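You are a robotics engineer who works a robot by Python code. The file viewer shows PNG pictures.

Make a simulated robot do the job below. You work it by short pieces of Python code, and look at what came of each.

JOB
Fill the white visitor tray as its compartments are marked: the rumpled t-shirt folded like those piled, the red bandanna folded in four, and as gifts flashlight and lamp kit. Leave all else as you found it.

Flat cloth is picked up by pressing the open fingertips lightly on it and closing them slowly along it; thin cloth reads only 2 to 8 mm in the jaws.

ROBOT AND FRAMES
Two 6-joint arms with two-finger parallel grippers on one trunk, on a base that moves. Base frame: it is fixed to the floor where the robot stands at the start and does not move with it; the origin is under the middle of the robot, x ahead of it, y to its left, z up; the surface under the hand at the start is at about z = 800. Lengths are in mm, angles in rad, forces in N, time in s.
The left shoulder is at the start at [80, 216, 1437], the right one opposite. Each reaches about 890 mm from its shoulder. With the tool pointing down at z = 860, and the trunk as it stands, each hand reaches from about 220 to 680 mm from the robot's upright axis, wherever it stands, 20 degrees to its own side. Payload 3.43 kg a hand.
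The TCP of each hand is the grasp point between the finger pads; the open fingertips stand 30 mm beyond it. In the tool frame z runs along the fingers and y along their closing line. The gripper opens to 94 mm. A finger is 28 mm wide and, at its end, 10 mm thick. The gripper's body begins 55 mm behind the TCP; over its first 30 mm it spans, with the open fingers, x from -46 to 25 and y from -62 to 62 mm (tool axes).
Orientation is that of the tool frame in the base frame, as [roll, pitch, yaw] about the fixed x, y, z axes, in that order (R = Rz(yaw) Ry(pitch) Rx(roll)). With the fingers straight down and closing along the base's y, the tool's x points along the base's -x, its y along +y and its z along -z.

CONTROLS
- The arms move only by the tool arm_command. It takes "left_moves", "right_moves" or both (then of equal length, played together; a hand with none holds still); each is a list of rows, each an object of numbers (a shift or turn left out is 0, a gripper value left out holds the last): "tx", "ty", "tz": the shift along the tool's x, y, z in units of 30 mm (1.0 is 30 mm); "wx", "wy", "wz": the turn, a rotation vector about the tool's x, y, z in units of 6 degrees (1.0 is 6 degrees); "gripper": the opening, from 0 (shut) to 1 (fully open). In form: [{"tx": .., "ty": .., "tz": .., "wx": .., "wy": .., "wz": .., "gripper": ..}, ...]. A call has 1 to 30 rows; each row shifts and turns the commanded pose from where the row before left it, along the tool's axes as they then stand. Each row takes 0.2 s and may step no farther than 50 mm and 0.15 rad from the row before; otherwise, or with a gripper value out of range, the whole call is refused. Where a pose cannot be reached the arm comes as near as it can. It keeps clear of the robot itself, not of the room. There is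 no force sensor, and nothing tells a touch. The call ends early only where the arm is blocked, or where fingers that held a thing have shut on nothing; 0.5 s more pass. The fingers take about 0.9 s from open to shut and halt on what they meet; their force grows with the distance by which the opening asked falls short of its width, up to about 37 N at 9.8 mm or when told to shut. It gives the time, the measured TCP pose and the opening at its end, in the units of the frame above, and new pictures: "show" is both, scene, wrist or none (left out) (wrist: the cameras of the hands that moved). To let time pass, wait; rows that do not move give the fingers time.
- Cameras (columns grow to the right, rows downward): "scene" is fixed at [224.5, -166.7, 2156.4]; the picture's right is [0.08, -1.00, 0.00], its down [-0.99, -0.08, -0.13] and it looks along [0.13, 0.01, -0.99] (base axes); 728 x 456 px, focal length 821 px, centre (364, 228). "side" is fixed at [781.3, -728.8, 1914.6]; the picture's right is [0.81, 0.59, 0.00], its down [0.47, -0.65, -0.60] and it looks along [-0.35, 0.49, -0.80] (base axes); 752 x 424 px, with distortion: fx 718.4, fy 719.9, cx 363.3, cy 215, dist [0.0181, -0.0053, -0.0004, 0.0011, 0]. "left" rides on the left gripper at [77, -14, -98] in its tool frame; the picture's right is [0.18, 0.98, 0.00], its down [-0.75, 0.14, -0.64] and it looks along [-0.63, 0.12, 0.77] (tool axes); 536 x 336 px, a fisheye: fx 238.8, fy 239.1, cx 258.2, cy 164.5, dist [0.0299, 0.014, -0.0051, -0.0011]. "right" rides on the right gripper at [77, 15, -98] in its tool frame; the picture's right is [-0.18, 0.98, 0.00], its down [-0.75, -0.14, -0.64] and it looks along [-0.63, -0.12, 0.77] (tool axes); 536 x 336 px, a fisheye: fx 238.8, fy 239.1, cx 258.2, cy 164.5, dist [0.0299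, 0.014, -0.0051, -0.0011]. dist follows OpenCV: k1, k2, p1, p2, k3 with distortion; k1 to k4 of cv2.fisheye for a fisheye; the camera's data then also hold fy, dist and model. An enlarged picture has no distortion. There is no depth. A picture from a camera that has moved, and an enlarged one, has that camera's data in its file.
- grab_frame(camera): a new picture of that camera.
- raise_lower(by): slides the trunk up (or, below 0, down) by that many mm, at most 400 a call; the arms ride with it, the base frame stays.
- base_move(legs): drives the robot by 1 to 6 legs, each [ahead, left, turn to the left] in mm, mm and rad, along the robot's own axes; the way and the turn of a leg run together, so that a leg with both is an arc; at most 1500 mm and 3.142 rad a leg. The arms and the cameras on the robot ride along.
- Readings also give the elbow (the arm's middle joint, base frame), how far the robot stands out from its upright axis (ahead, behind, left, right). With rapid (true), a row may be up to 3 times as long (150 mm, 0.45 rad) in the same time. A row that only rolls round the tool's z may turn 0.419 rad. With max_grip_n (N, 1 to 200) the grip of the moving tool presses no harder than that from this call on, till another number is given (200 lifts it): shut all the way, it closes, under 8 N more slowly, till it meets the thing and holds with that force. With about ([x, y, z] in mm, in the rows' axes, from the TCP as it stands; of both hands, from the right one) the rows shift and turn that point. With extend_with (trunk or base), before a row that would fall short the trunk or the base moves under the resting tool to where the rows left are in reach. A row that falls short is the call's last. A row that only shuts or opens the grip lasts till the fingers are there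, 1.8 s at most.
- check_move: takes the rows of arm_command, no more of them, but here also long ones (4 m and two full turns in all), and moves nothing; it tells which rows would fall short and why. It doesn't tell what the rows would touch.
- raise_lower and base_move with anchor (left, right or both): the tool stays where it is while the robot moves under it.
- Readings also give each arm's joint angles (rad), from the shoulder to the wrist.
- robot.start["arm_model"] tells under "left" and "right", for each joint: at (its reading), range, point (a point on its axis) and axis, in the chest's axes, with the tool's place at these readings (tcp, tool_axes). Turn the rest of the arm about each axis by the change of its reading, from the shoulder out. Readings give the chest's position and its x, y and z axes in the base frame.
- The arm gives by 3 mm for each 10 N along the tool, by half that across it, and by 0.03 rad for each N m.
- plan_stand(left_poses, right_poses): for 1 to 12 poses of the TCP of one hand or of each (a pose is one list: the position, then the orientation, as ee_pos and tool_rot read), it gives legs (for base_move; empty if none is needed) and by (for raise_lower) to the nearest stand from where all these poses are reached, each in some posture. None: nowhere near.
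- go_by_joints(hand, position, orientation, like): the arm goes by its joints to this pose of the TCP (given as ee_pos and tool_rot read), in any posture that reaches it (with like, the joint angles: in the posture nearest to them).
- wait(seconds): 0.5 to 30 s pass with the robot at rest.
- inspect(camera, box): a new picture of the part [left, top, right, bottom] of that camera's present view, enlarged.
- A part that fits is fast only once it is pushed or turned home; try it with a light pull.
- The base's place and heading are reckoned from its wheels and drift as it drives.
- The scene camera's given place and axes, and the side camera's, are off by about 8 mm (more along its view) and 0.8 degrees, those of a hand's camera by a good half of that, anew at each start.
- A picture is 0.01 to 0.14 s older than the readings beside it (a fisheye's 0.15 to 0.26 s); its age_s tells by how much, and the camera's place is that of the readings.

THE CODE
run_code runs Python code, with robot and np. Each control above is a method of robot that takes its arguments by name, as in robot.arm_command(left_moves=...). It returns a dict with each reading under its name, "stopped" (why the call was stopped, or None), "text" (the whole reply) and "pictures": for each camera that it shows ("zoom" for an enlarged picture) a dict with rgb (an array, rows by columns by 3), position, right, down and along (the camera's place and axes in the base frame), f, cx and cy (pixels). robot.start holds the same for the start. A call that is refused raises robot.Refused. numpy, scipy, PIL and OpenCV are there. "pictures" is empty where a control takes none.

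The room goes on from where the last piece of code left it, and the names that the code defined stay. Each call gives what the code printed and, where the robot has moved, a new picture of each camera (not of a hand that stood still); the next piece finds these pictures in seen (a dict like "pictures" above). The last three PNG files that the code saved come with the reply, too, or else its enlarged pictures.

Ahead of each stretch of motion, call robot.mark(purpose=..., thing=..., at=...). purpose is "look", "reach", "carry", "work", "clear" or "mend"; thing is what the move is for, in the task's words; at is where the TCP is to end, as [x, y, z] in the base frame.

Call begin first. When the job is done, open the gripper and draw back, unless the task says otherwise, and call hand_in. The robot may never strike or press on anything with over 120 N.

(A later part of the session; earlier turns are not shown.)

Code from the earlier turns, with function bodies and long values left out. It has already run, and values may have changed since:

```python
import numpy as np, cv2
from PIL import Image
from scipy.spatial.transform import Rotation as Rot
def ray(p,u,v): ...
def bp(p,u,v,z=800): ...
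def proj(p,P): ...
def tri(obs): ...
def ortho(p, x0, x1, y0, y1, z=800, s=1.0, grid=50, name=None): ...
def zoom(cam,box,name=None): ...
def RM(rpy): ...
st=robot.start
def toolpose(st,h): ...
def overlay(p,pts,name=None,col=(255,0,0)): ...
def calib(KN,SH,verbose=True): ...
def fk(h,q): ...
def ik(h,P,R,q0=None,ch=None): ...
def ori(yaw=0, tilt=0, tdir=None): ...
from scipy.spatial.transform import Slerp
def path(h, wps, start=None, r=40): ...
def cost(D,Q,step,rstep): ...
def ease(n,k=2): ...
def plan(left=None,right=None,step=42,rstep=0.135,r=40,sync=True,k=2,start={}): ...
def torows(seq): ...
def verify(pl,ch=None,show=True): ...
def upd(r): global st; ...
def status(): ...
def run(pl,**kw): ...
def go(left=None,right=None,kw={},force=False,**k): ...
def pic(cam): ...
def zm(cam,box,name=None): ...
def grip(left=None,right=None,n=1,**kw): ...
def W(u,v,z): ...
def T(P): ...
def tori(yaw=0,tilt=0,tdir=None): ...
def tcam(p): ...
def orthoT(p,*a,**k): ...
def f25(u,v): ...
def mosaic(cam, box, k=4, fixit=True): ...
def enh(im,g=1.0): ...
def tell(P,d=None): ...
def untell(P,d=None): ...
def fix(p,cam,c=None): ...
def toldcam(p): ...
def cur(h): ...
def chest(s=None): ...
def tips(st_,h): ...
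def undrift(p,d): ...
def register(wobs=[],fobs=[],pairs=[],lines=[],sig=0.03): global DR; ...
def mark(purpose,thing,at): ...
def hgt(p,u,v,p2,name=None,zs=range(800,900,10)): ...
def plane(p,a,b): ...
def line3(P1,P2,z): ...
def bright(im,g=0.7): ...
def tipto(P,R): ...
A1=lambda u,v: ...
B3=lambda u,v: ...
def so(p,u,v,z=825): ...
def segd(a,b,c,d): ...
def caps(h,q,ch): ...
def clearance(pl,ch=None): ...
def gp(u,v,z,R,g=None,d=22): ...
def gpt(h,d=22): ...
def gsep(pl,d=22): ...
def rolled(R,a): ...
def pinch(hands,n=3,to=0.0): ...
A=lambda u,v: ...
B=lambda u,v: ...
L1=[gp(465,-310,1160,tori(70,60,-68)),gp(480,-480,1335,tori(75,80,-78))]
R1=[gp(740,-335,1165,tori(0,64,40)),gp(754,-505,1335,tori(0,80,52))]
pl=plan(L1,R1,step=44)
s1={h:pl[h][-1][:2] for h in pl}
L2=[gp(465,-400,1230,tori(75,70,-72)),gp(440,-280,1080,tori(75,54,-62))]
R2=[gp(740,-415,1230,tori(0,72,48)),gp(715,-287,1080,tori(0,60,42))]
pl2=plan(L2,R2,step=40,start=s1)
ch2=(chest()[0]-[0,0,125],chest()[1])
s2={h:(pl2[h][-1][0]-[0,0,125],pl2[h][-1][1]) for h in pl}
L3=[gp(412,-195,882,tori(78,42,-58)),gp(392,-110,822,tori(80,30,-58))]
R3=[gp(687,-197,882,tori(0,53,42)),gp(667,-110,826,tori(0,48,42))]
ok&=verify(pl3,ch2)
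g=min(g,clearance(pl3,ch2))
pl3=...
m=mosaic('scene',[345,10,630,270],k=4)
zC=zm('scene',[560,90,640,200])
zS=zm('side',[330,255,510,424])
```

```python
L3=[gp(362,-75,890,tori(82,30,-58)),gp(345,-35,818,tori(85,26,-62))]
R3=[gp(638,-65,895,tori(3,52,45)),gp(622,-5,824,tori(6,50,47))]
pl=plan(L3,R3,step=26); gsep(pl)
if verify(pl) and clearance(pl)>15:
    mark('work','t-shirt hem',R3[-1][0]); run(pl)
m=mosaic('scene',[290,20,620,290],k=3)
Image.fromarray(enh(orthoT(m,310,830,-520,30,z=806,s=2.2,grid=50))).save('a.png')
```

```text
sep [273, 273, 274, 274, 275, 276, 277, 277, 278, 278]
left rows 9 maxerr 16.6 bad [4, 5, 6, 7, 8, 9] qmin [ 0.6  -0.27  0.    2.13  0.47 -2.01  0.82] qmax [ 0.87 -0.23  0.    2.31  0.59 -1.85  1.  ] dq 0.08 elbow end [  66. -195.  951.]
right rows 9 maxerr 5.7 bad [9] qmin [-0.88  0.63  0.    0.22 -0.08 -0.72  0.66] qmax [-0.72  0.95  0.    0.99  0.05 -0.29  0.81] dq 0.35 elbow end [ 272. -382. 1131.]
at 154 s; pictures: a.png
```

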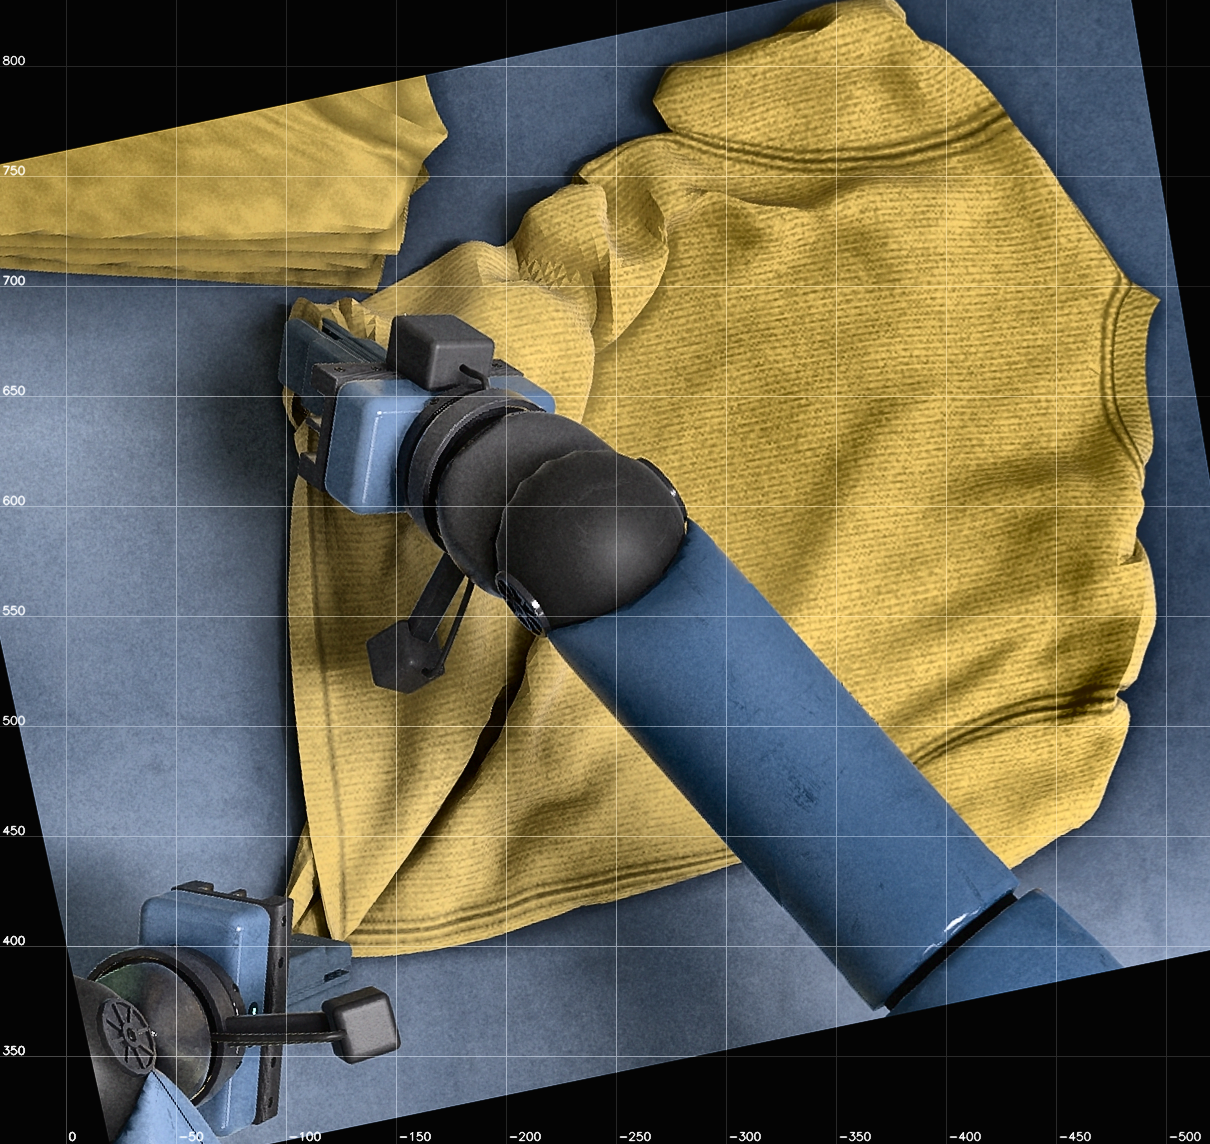

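```python
L3=[gp(352,-135,858,tori(82,34,-62))]
R3=[gp(626,-108,862,tori(4,50,45))]
pl=plan(L3,R3,step=24); gsep(pl)
if verify(pl) and clearance(pl)>15:
    mark('work','t-shirt hem',W(620,0,840)); run(pl)
    r=robot.base_move(legs=[[-3,105,0]]); upd(r); print(gpt('left'),gpt('right'),T(chest()[0]))
m=mosaic('scene',[280,20,620,290],k=3)
Image.fromarray(enh(orthoT(m,310,830,-520,40,z=806,s=2.2,grid=50))).save('a.png')
```

```text
sep [273, 273, 273, 274, 275, 275]
left rows 5 maxerr 0.0 bad [] qmin [ 0.6  -0.36  0.    2.16  0.55 -1.97  0.99] qmax [ 0.66 -0.27  0.    2.32  0.64 -1.85  1.05] dq 0.05 elbow end [  19. -210.  960.]
right rows 5 maxerr 0.0 bad [] qmin [-0.75  0.51  0.    0.82  0.05 -0.8   0.64] qmax [-0.72  0.65  0.    1.16  0.06 -0.63  0.66] dq 0.11 elbow end [ 207. -473. 1014.]
arm gap [114, 114, 113, 112, 111, 111] lowest body z 839
left at [ 364.26107633 -150.41458378  845.6       ] err [ 36.2  15.9 -30.6] rot err 0.074 w 1.7
right at [ 620.26121376 -199.98533763  851.9       ] err [ 25.9  -4.6 -24.2] rot err 0.050 w 2.6
[385.55327807  -6.84289338 826.8878476 ] [652.30768531  -2.80812016 837.02558721] [  34.15404563 -257.46302271 1312.1       ]
at 157 s; pictures: scene, right, left, side, a.png
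```

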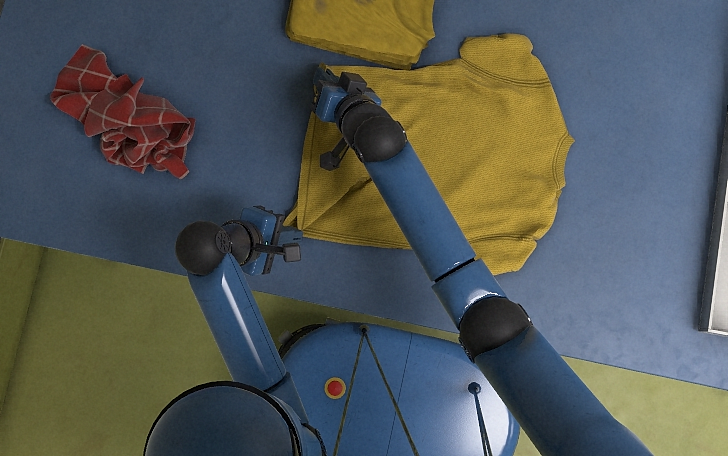

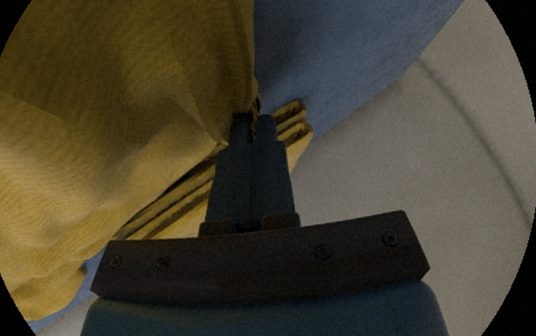

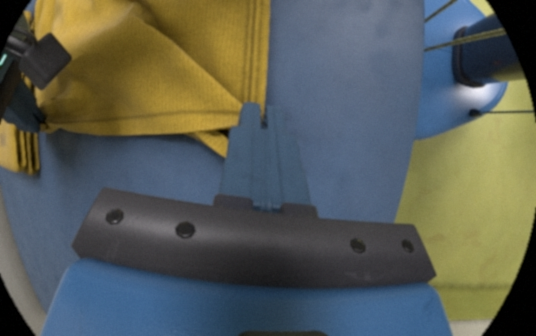

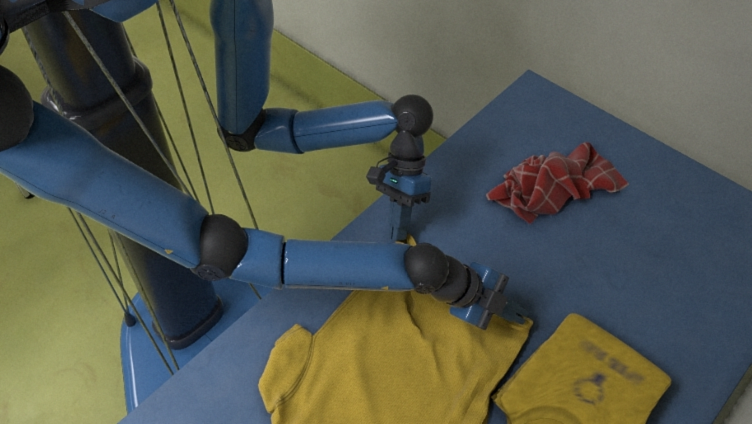

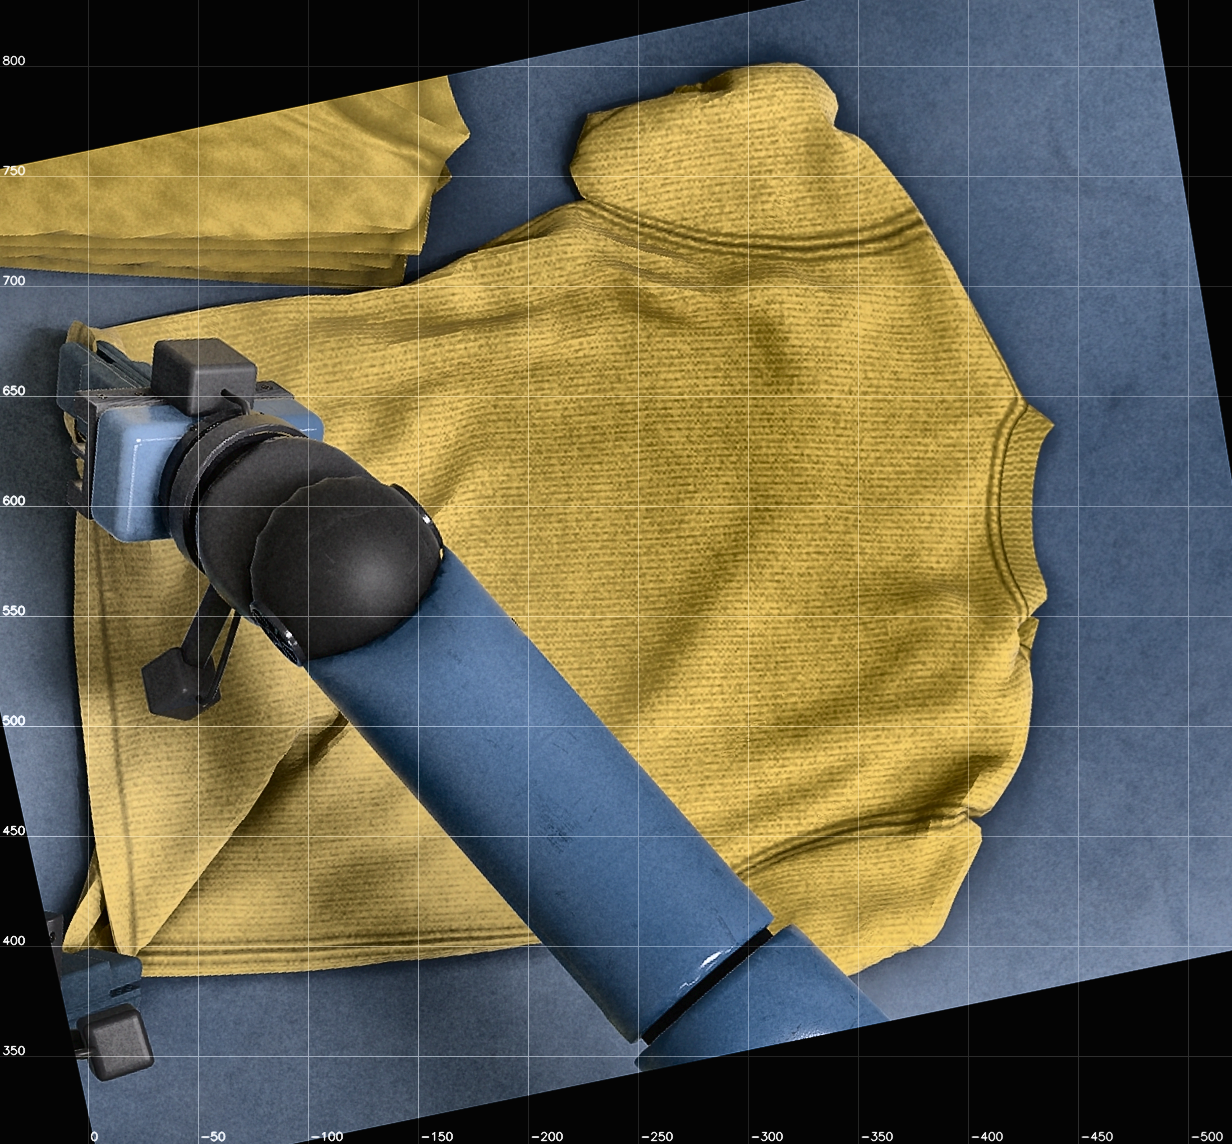

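```python
def chk(pl):
    rows={h+'_moves':torows(s) for h,s in pl.items()}; n=len(next(iter(rows.values())))
    if n>30:
        k=int(np.ceil(n/30)); idx=sorted(set(list(range(0,n,k))+[n])); rows={h+'_moves':torows([s[i] for i in idx]) for h,s in pl.items()}
    t=robot.check_move(**rows)['text']; ok='every row is in reach' in t
    if not ok: print('CHECK:',t)
    return ok
def safe(pl,gap=15):
    ok=verify(pl,show=False)
    if not ok: verify(pl)
    ok=chk(pl) and ok
    import io,contextlib
    b=io.StringIO()
    with contextlib.redirect_stdout(b): g=clearance(pl)
    if g<gap: print(b.getvalue())
    return ok and g>=gap
tl,Rl=cur('left'); tr,Rr=cur('right')
pl=plan([(tl+W(12,12,35),Rl),(W(500,70,905),tori(0,22,-20),0.45),(W(610,90,900),tori(-83,20,-50),0.45)],
        [(tr-Rr[:,2]*35+[0,0,15],Rr),(W(640,-250,925),tori(45,36,30),0.45),(W(700,-470,915),tori(97,28,40),0.45)],step=44)
pl={h:[s[0]]+[(p,R,0.4) for p,R,g in s[1:]] for h,s in pl.items()}
if safe(pl):
    mark('clear','t-shirt hem',pl['right'][-1][0])
    grip(left=0.4,right=0.4); run(pl)
m=mosaic('scene',[275,20,600,300],k=4)
Image.fromarray(enh(orthoT(m,310,830,-480,50,z=806,s=2.3,grid=50))).save('a.png')
```

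```text
grip None 38.0 38.0 [356.3, -33.0, 845.7] [614.7, -72.8, 852.1]
left at [616.91976091  11.99504989 900.4       ] err [ 0.5 -1.4  0.4] rot err 0.005 w 38.0
right at [ 636.47819793 -554.85869451  914.6       ] err [ 0.4 -1.4 -0.4] rot err 0.007 w 38.0
at 163 s; pictures: scene, right, left, side, a.png
```

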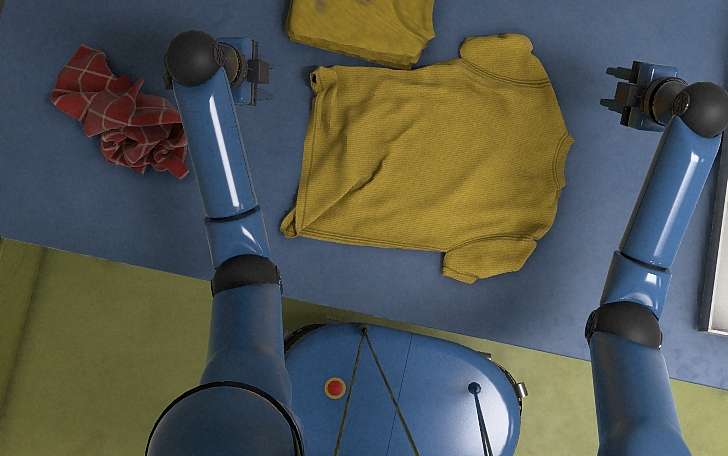

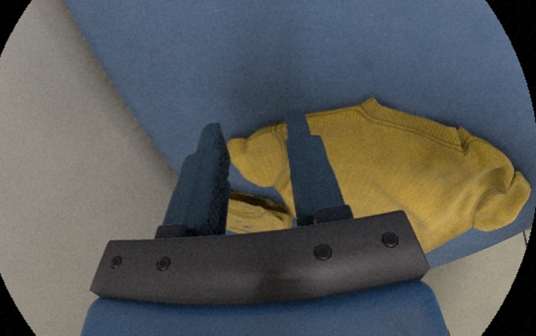

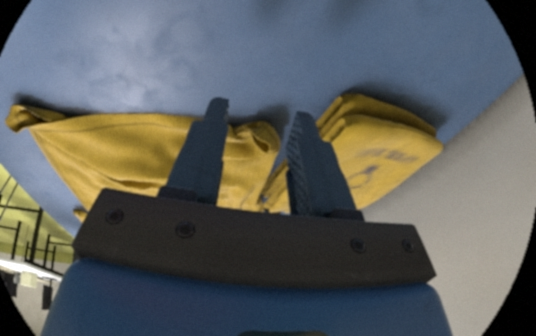

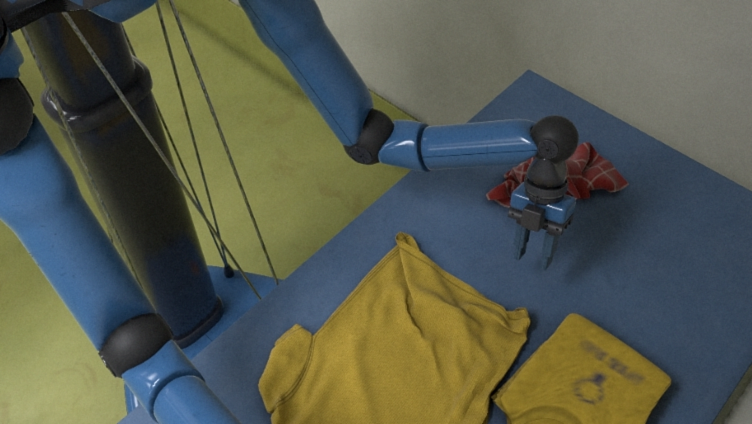

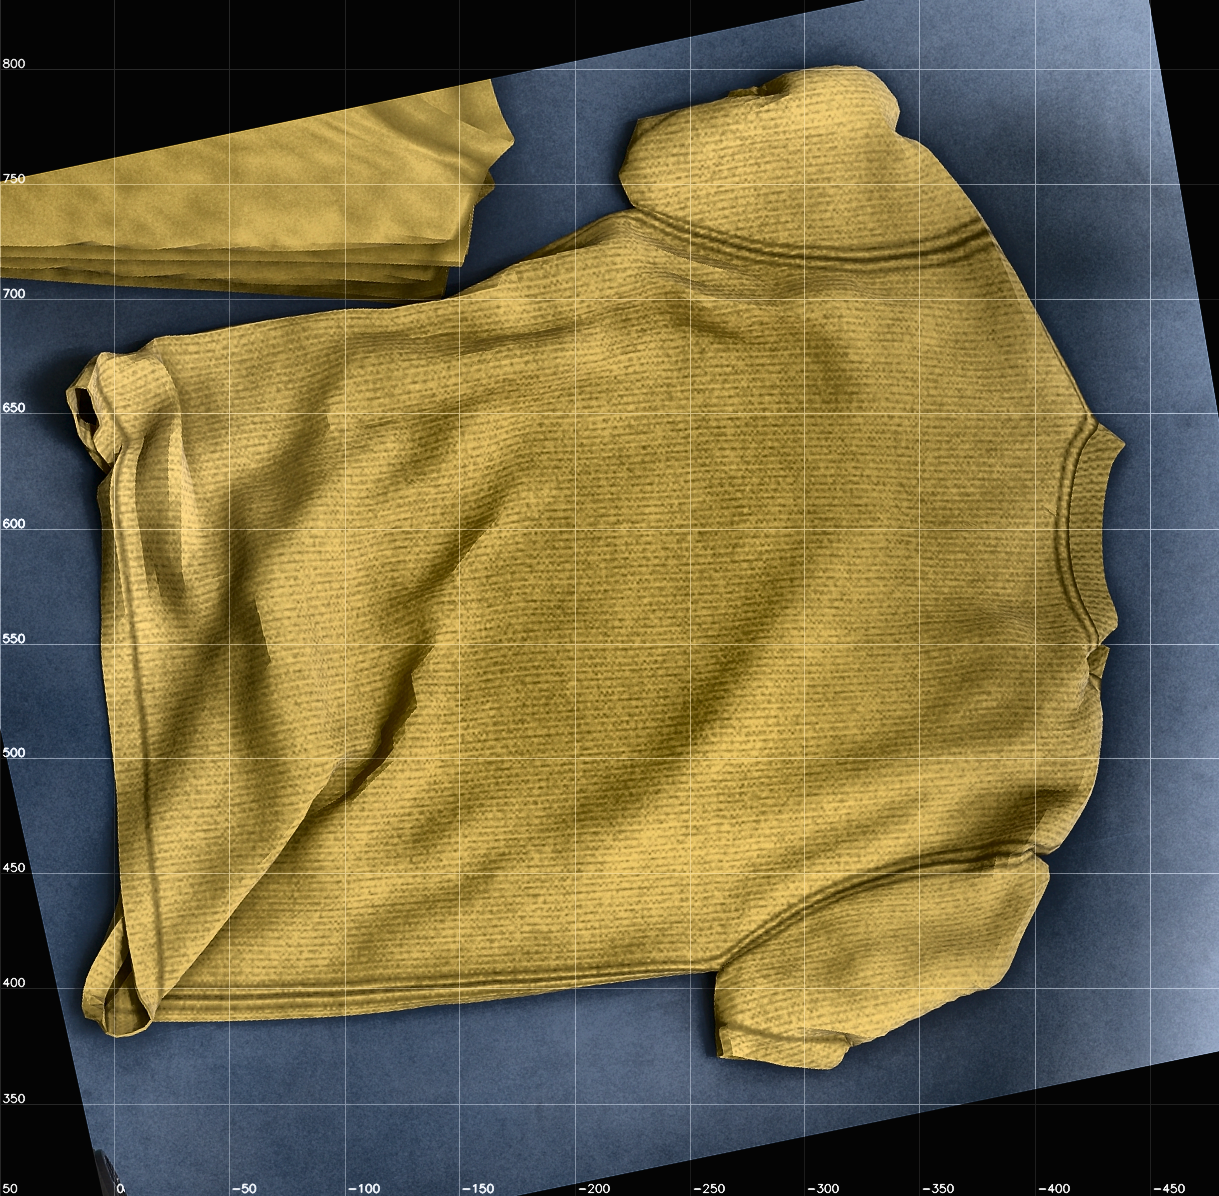

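```python
RgL=tori(-87,6,3); GL=tipto(W(393,-44,803.5),RgL)
RgR=tori(110,10,20); GR_=tipto(W(400,-353,805),RgR)
ch2=(chest()[0]+[0,0,110],chest()[1])
s0={h:(cur(h)[0]+[0,0,110],cur(h)[1]) for h in('left','right')}
Lw=[(W(480,10,935),tori(-85,12,-20),0.42),(GL+[0,0,45],RgL,0.42)]; Rw=[(W(520,-400,945),tori(105,16,30),0.47),(GR_+[0,0,50],RgR,0.47)]
pl=plan(Lw,Rw,start=s0); verify(pl,ch2); clearance(pl,ch2)
for h,P,R in(('left',GL-W(42,0,0),RgL),('right',GR_-W(52,0,0),RgR),('left',GL+W(45,0,60),tori(-87)),('right',GR_+W(45,0,75),tori(110)),('left',GL+W(70,0,15),tori(-87,15,180)),('right',GR_+W(100,0,15),tori(110,15,180))):
    q,e=ik(h,P,R,None,ch2); print(h,q.round(2),round(e,1))
```

```text
left rows 11 maxerr 0.0 bad [] qmin [ 0.03 -0.3   0.    1.58 -0.01 -1.88 -1.72] qmax [ 0.42  0.42  0.    2.04  0.35 -1.64 -1.52] dq 0.09 elbow end [  43.  -52. 1065.]
right rows 11 maxerr 0.0 bad [] qmin [-0.44 -0.22  0.    1.42 -0.01 -1.68 -1.73] qmax [ 0.08  0.52  0.    1.99  0.35 -1.59 -1.51] dq 0.1 elbow end [   7. -499. 1060.]
arm gap [321, 321, 321, 321, 321, 321, 321, 316, 284, 252, 231, 221] lowest body z 920
left [ 0.03 -0.41  0.    1.98 -0.01 -1.46 -1.52] 0.0
right [-0.53 -0.35  0.    1.93 -0.03 -1.41 -1.42] 0.0
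left [ 0.03 -0.11  0.    1.92 -0.   -1.81 -1.52] 0.0
right [-0.38  0.    0.    1.86  0.   -1.86 -1.57] 0.0
left [ 0.03  0.1   0.    1.52 -0.   -1.89 -1.52] 0.0
right [-0.3   0.29  0.    1.28  0.07 -1.82 -1.64] 0.0
at 163 s; pictures: none, as the robot has not moved
```

```python
mark('reach','t-shirt near side',GL)
r=robot.raise_lower(by=110); upd(r)
pl=plan(Lw,Rw)
if safe(pl): run(pl)
def show(h,G,R,w,box=[160,0,360,200]):
    z=zm(h,box); return z,overlay(z,[G+R@np.array([x,s*w/2,30]) for x in(-14,14) for s in(-1,1)])
zL,a=show('left',GL,RgL,39); zR,b=show('right',GR_,RgR,44)
Image.fromarray(cv2.resize(np.hstack([a,b]),None,fx=1.3,fy=1.3)).save('a.png')
zS=zm('side',[345,190,455,275]); Image.fromarray(overlay(zS,tips(st,'left'))).save('b.png')
zS2=zm('side',[225,290,335,400]); Image.fromarray(overlay(zS2,tips(st,'right'))).save('c.png')
```

```text
left at [381.02459928 -91.20922677 878.1       ] err [-0.3  1.1 -0.2] rot err 0.006 w 38.0
right at [ 346.8611147  -402.53527181  883.9       ] err [-1.  -1.3 -0.6] rot err 0.010 w 43.9
at 168 s; pictures: scene, right, left, side, a.png, b.png, c.png
```

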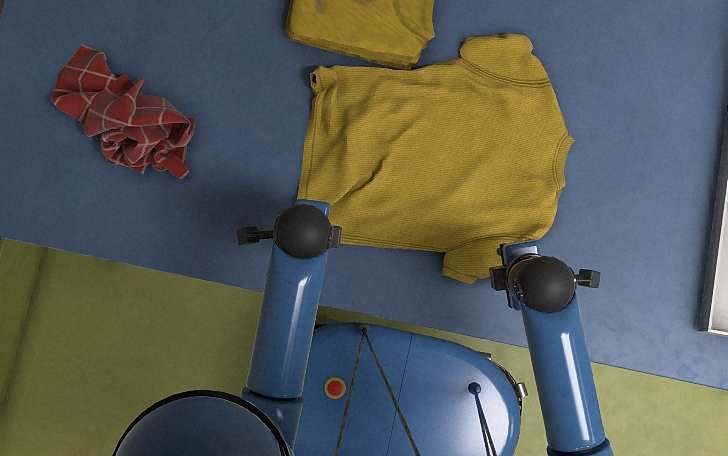

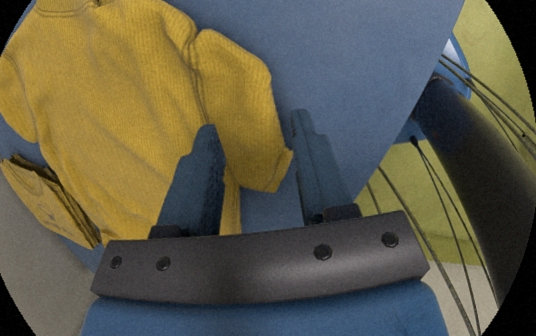

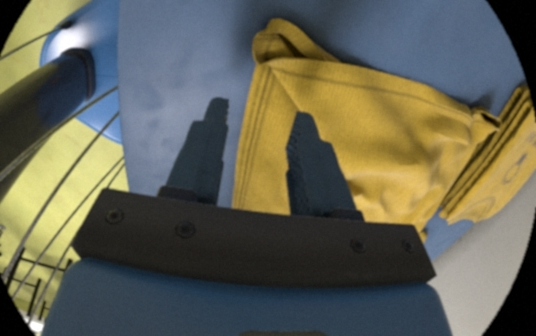

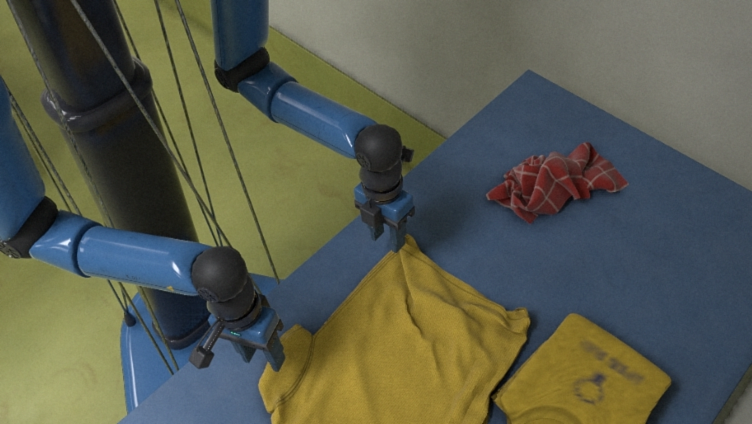

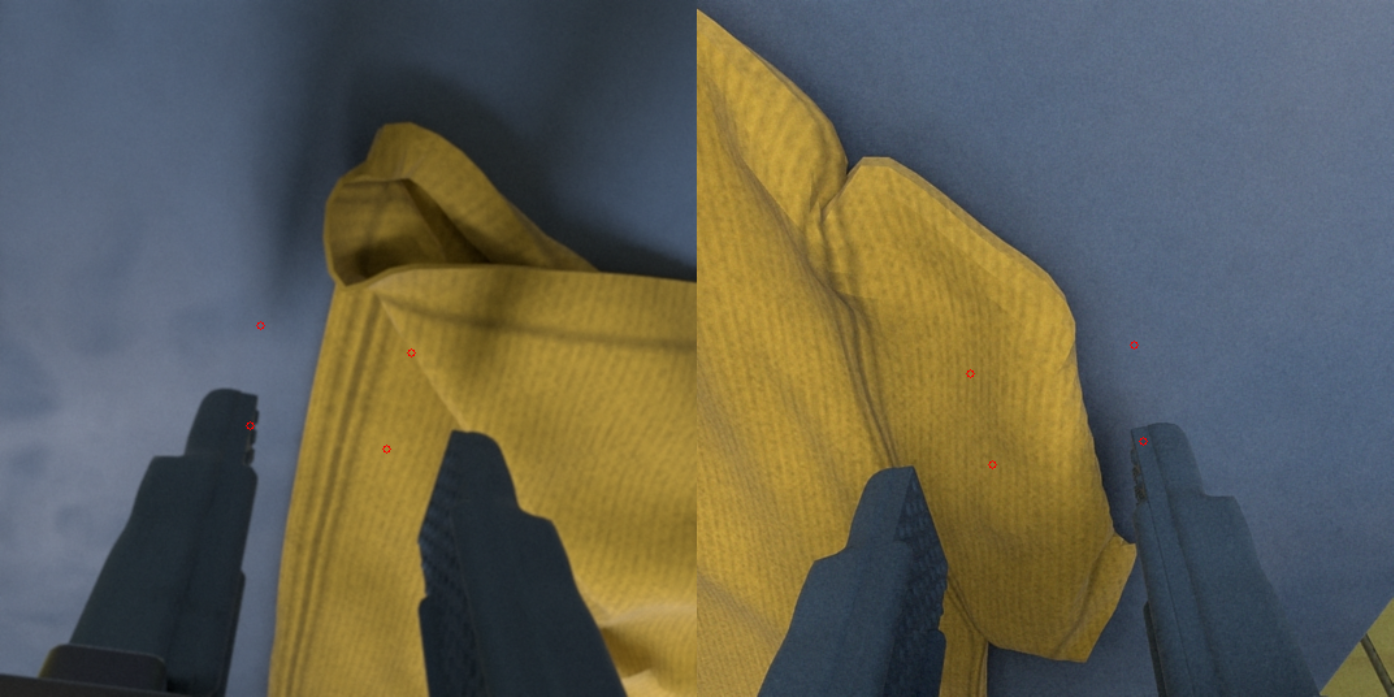

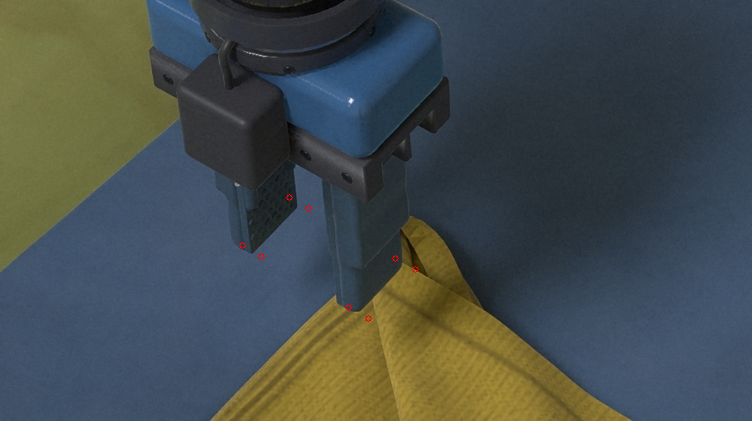

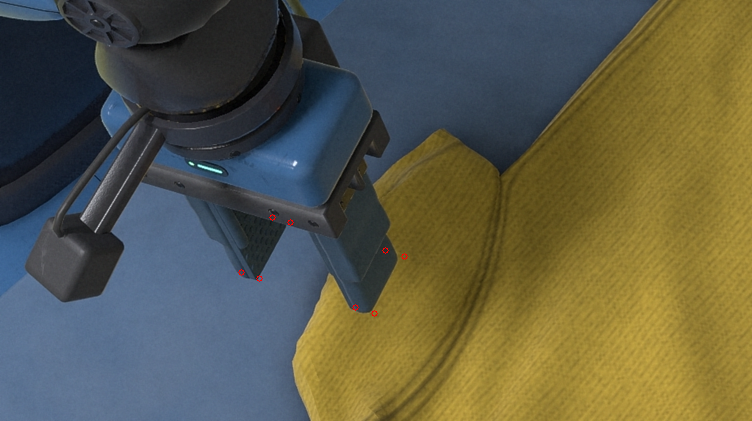

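```python
GL=tipto(W(396,-29,803.5),RgL); GR_=tipto(W(403,-352,805.5),RgR)
pl=plan([(GL+[0,0,22],RgL),(GL,RgL)],[(GR_+[0,0,24],RgR),(GR_,RgR)],step=18,r=8)
run(pl)
pinch(['left','right'],n=3)
zL=zm('left',[170,30,350,210]); zR=zm('right',[170,30,350,210]); Image.fromarray(np.hstack([zL['rgb'],zR['rgb']])).save('a.png')
```

```text
left at [386.83032677 -78.02046154 833.3       ] err [ 0.6 -0.2 -0. ] rot err 0.007 w 38.0
right at [ 351.0342031  -400.69262881  835.4       ] err [ 0.1 -0.1  0.4] rot err 0.005 w 43.9
pinch None 171.8 2.6 3.6 [393.  -29.5 833.6] [ 398.3 -353.9  836.1]
at 172 s; pictures: scene, right, left, side, a.png
```

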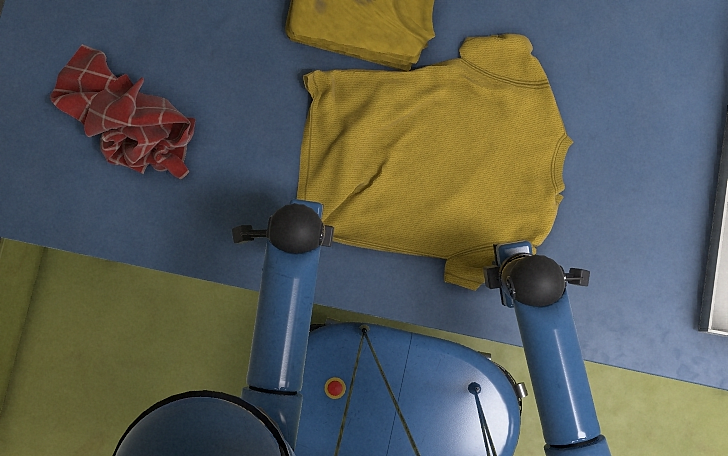

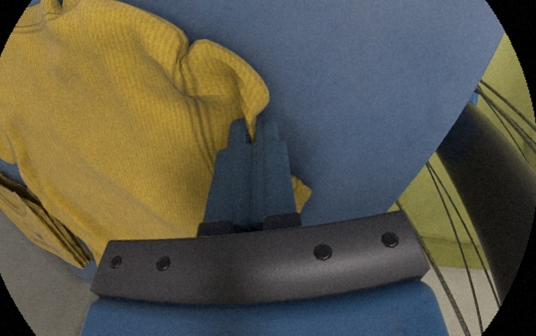

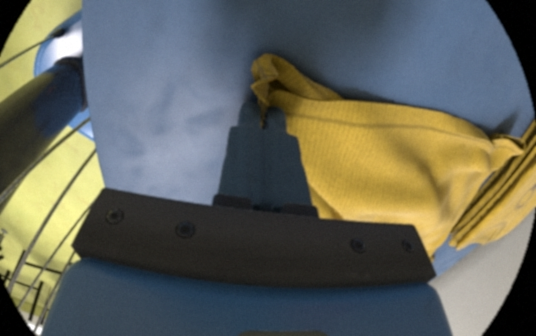

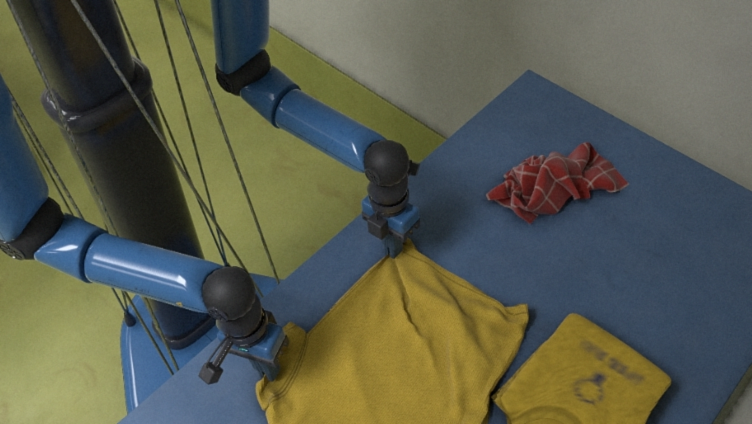

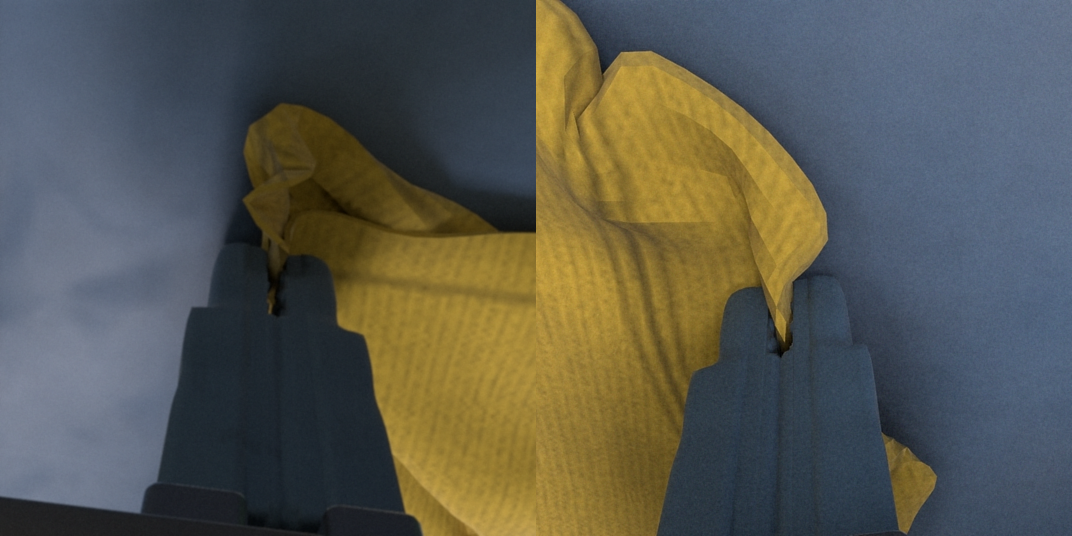

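```python
tl,Rl=cur('left'); tr,Rr=cur('right')
pl=plan([(tl+W(-34,3,8),tori(-87,0))],[(tr+W(-46,-3,8),tori(106,0))],step=16)
mark('work','t-shirt near side',pl['left'][-1][0])
if safe(pl): run(pl)
print(gpt('left',30),gpt('right',30))
m=mosaic('scene',[275,30,600,330],k=4)
Image.fromarray(enh(orthoT(m,290,800,-480,50,z=806,s=2.3,grid=50))).save('a.png')
```

```text
left at [353.56370496 -71.25053735 841.1       ] err [ 0.7 -0.3 -0.5] rot err 0.006 w 2.3
right at [ 305.50521185 -397.95932395  843.3       ] err [ 0.4 -0.  -0.8] rot err 0.004 w 3.6
[359.79675027 -26.80332708 811.10043361] [ 352.70835924 -356.82591038  813.30003805]
at 173 s; pictures: scene, right, left, side, a.png
```

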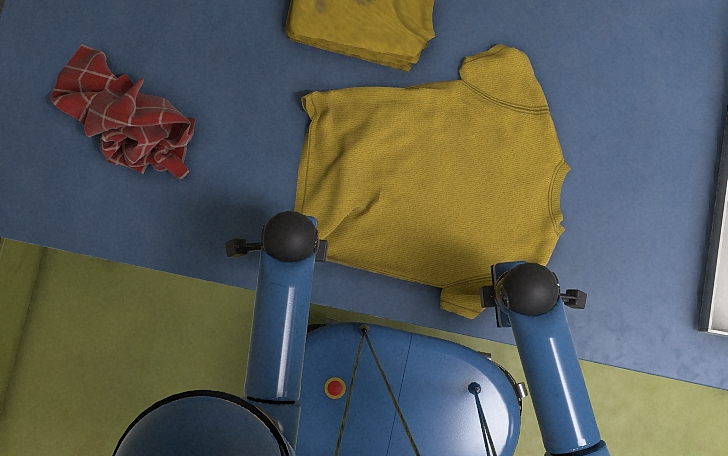

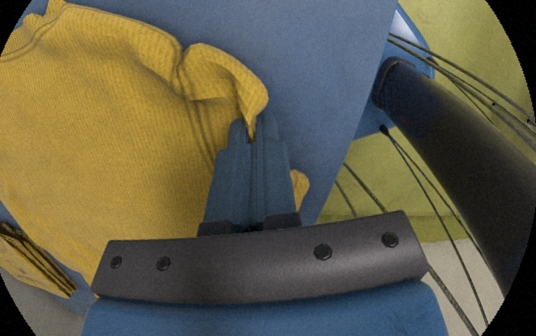

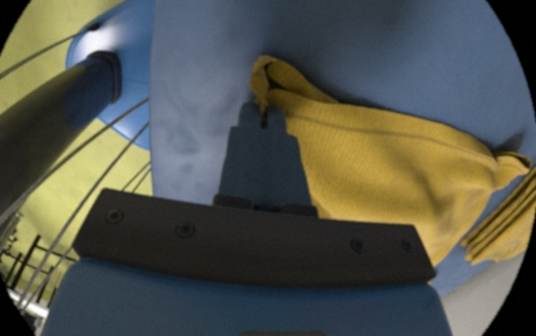

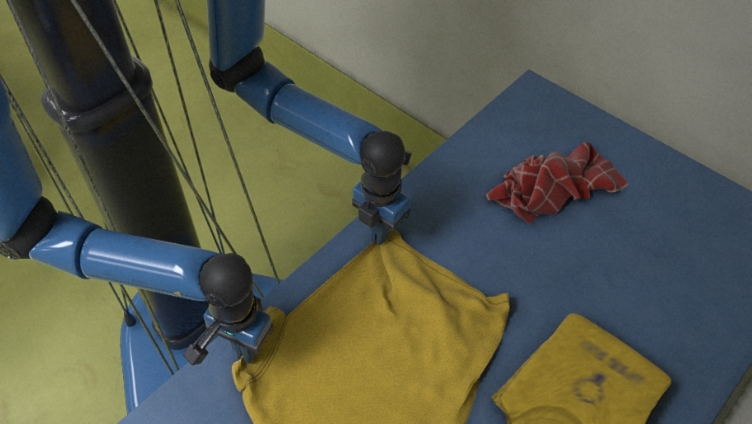

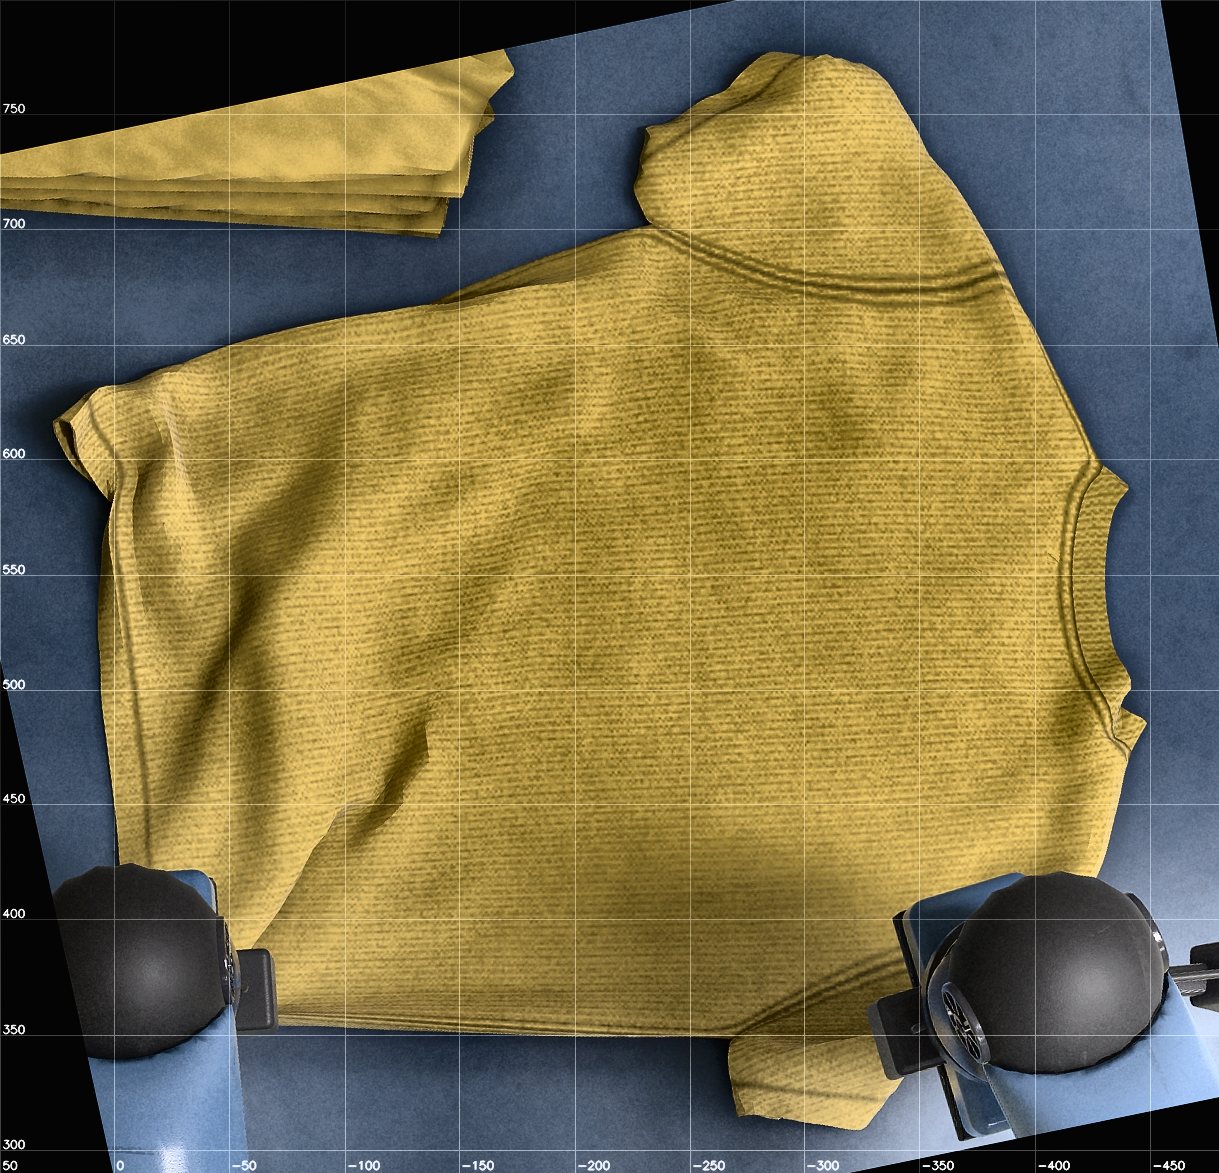

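```python
def tp(u,v,z,R,g=None): return gp(u,v,z,R,g,d=30)
def arc(p0,p1,h,R0,R1,n=6):
    out=[]; S_=Slerp([0,1],Rot.from_matrix([R0,R1]))
    for i in range(1,n+1):
        a=np.pi*i/n; s=(1-np.cos(a))/2; p=np.array(p0)*(1-s)+np.array(p1)*s+[0,0,h*np.sin(a)]
        out.append(tp(*p,S_(i/n).as_matrix()))
    return out
Lw=arc(gpt('left',30),[450,-20,824],42,cur('left')[1],tori(-85.5,14,184))
Rw=arc(gpt('right',30),[508,-345,826],66,cur('right')[1],tori(86,14,184))
pl=plan(Lw,Rw,step=22,r=10)
mark('work','t-shirt near side',Rw[-1][0])
if safe(pl): run(pl)
m=mosaic('scene',[275,30,600,330],k=3)
Image.fromarray(enh(orthoT(m,330,800,-480,50,z=808,s=2.2,grid=50))).save('a.png')
zS=zm('side',[235,215,475,424]); Image.fromarray(cv2.resize(zS['rgb'],None,fx=1.6,fy=1.6,interpolation=cv2.INTER_CUBIC)).save('b.png')
```

```text
left at [451.2625461  -75.76899277 852.7       ] err [ 0.   0.5 -0.4] rot err 0.002 w 2.3
right at [ 467.89253831 -406.64069503  855.        ] err [-0.5 -0.7 -0.1] rot err 0.004 w 3.6
at 177 s; pictures: scene, right, left, side, a.png, b.png
```

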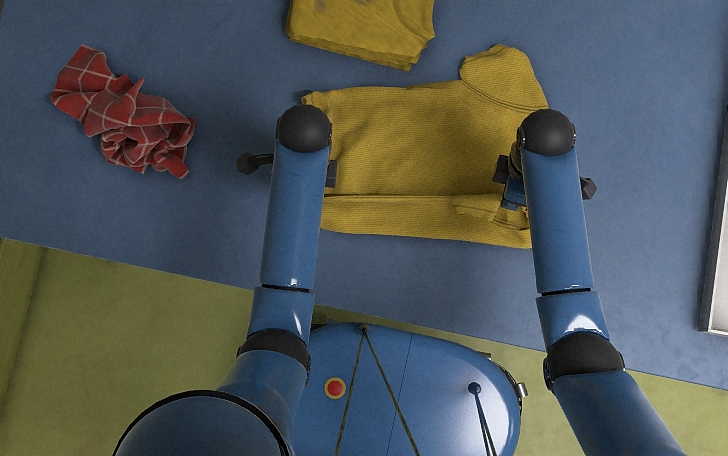

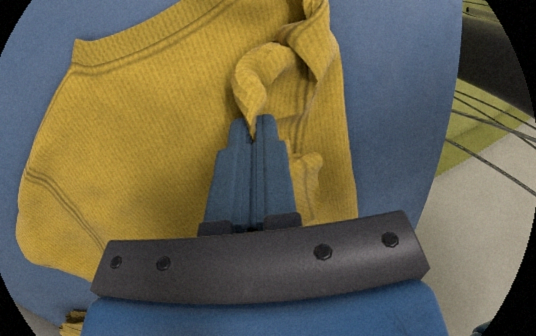

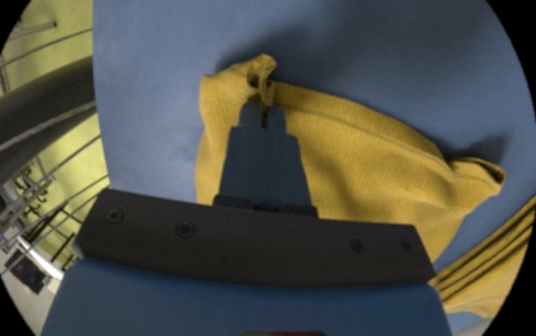

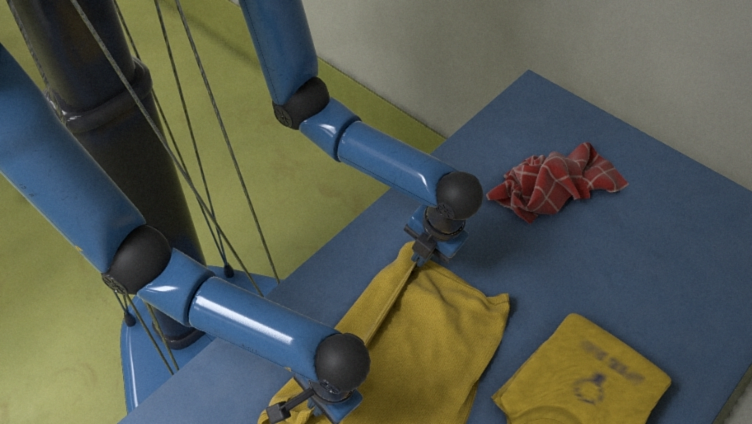

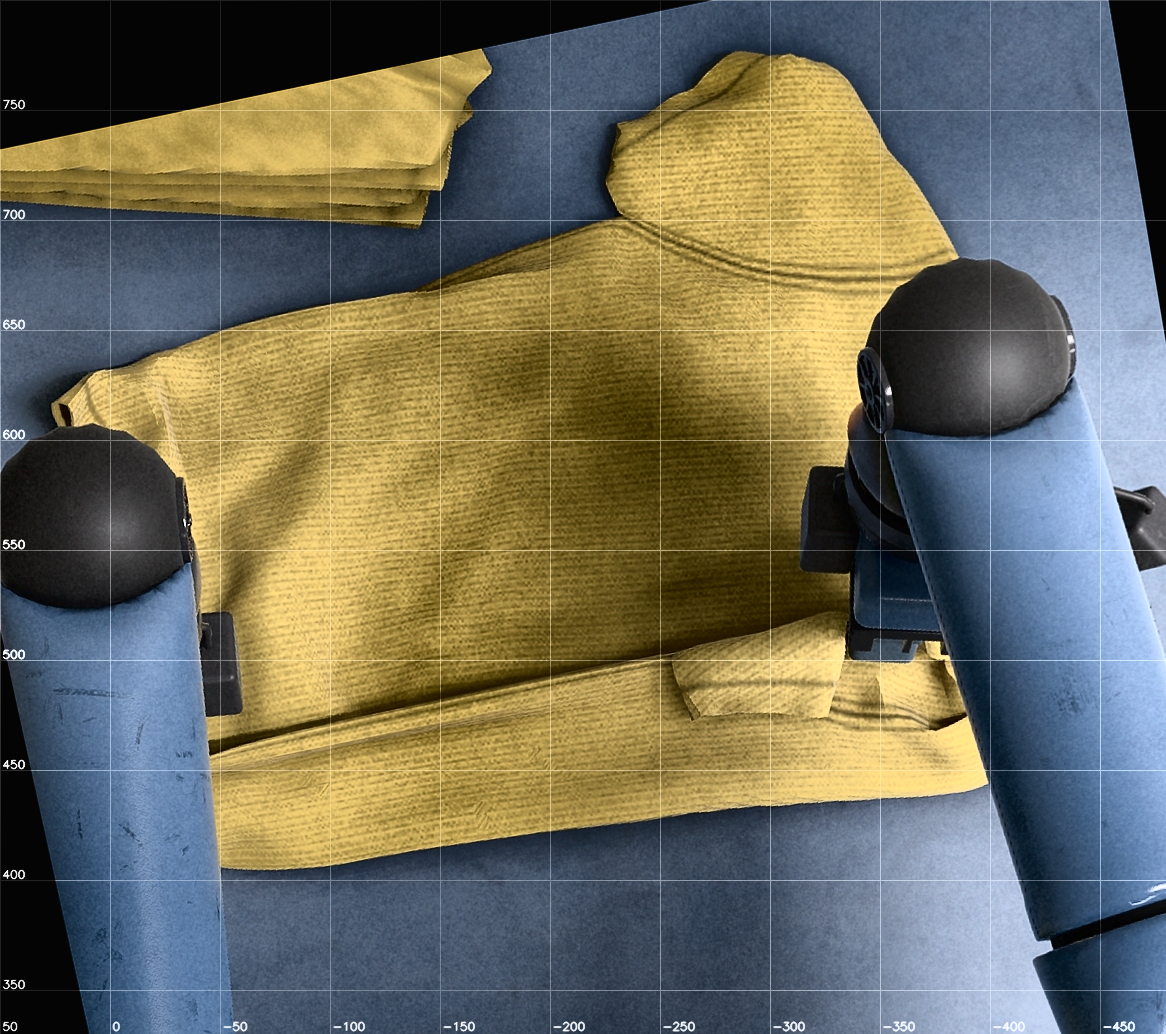

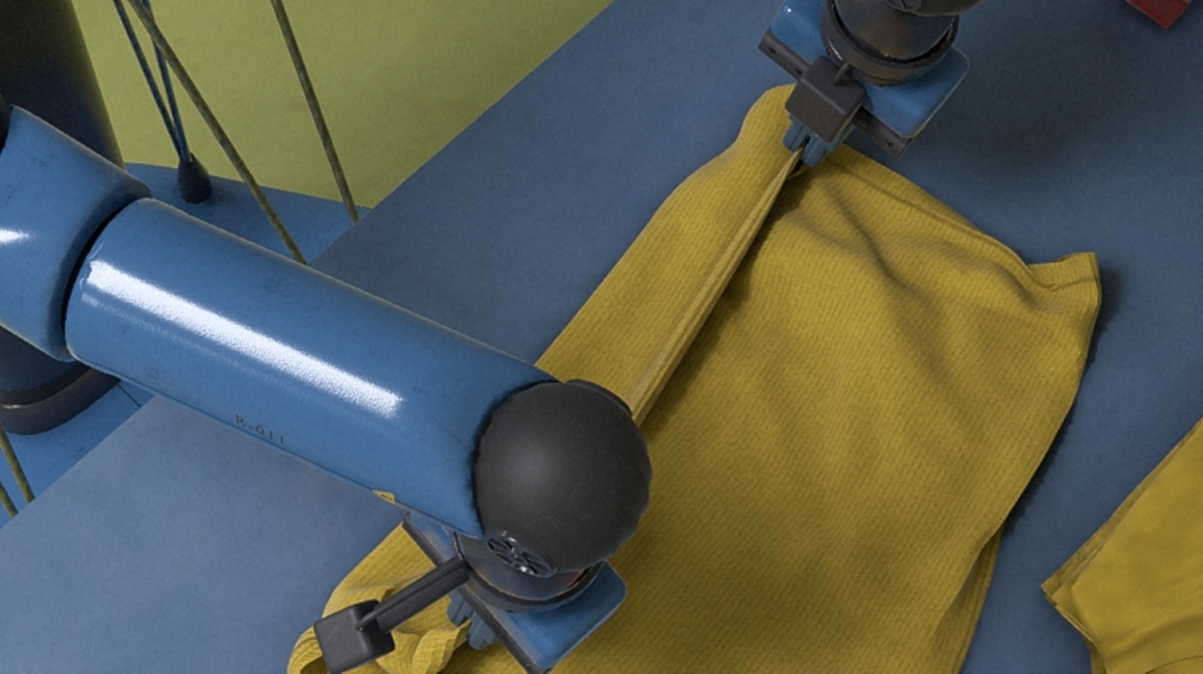

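```python
pL=gpt('left',30); pR=gpt('right',30); Rl=cur('left')[1]; Rr=cur('right')[1]
pl=plan([tp(*(pL+[8,0,-3]),Rl)],[tp(*(pR+[4,0,-3]),Rr)],step=10,k=0); run(pl)
mark('clear','t-shirt near side',W(560,70,900))
grip(left=0.28,right=0.28)
pl=plan([tp(*(pL+[48,3,-4]),Rl,0.3),tp(*(pL+[75,8,45]),tori(-85.5,5,184),0.4),tp(560,75,880,tori(-80,12,-40),0.42)],
        [tp(*(pR+[50,4,-4]),Rr,0.3),tp(*(pR+[75,0,50]),tori(88,3,184),0.4),tp(640,-490,885,tori(95,22,35),0.45)],step=30,r=15)
if safe(pl): run(pl)
m=mosaic('scene',[275,30,600,330],k=4)
Image.fromarray(enh(orthoT(m,370,800,-480,50,z=810,s=2.3,grid=50))).save('a.png')
```

```text
left at [458.92275257 -76.96114919 849.9       ] err [-0.3 -0.2  0.2] rot err 0.002 w 2.3
right at [ 471.88203978 -406.9926581   851.8       ] err [ 0.   0.1 -0.2] rot err 0.000 w 3.6
grip None 26.4 26.7 [438.9, -61.1, 849.7] [464.3, -390.7, 851.7]
left at [561.32300629  10.50814849 909.3       ] err [ 0.6  1.2 -0. ] rot err 0.005 w 38.3
right at [ 563.59649933 -571.39919055  913.        ] err [-0.5 -0.3  0.2] rot err 0.002 w 40.9
at 181 s; pictures: scene, right, left, side, a.png
```

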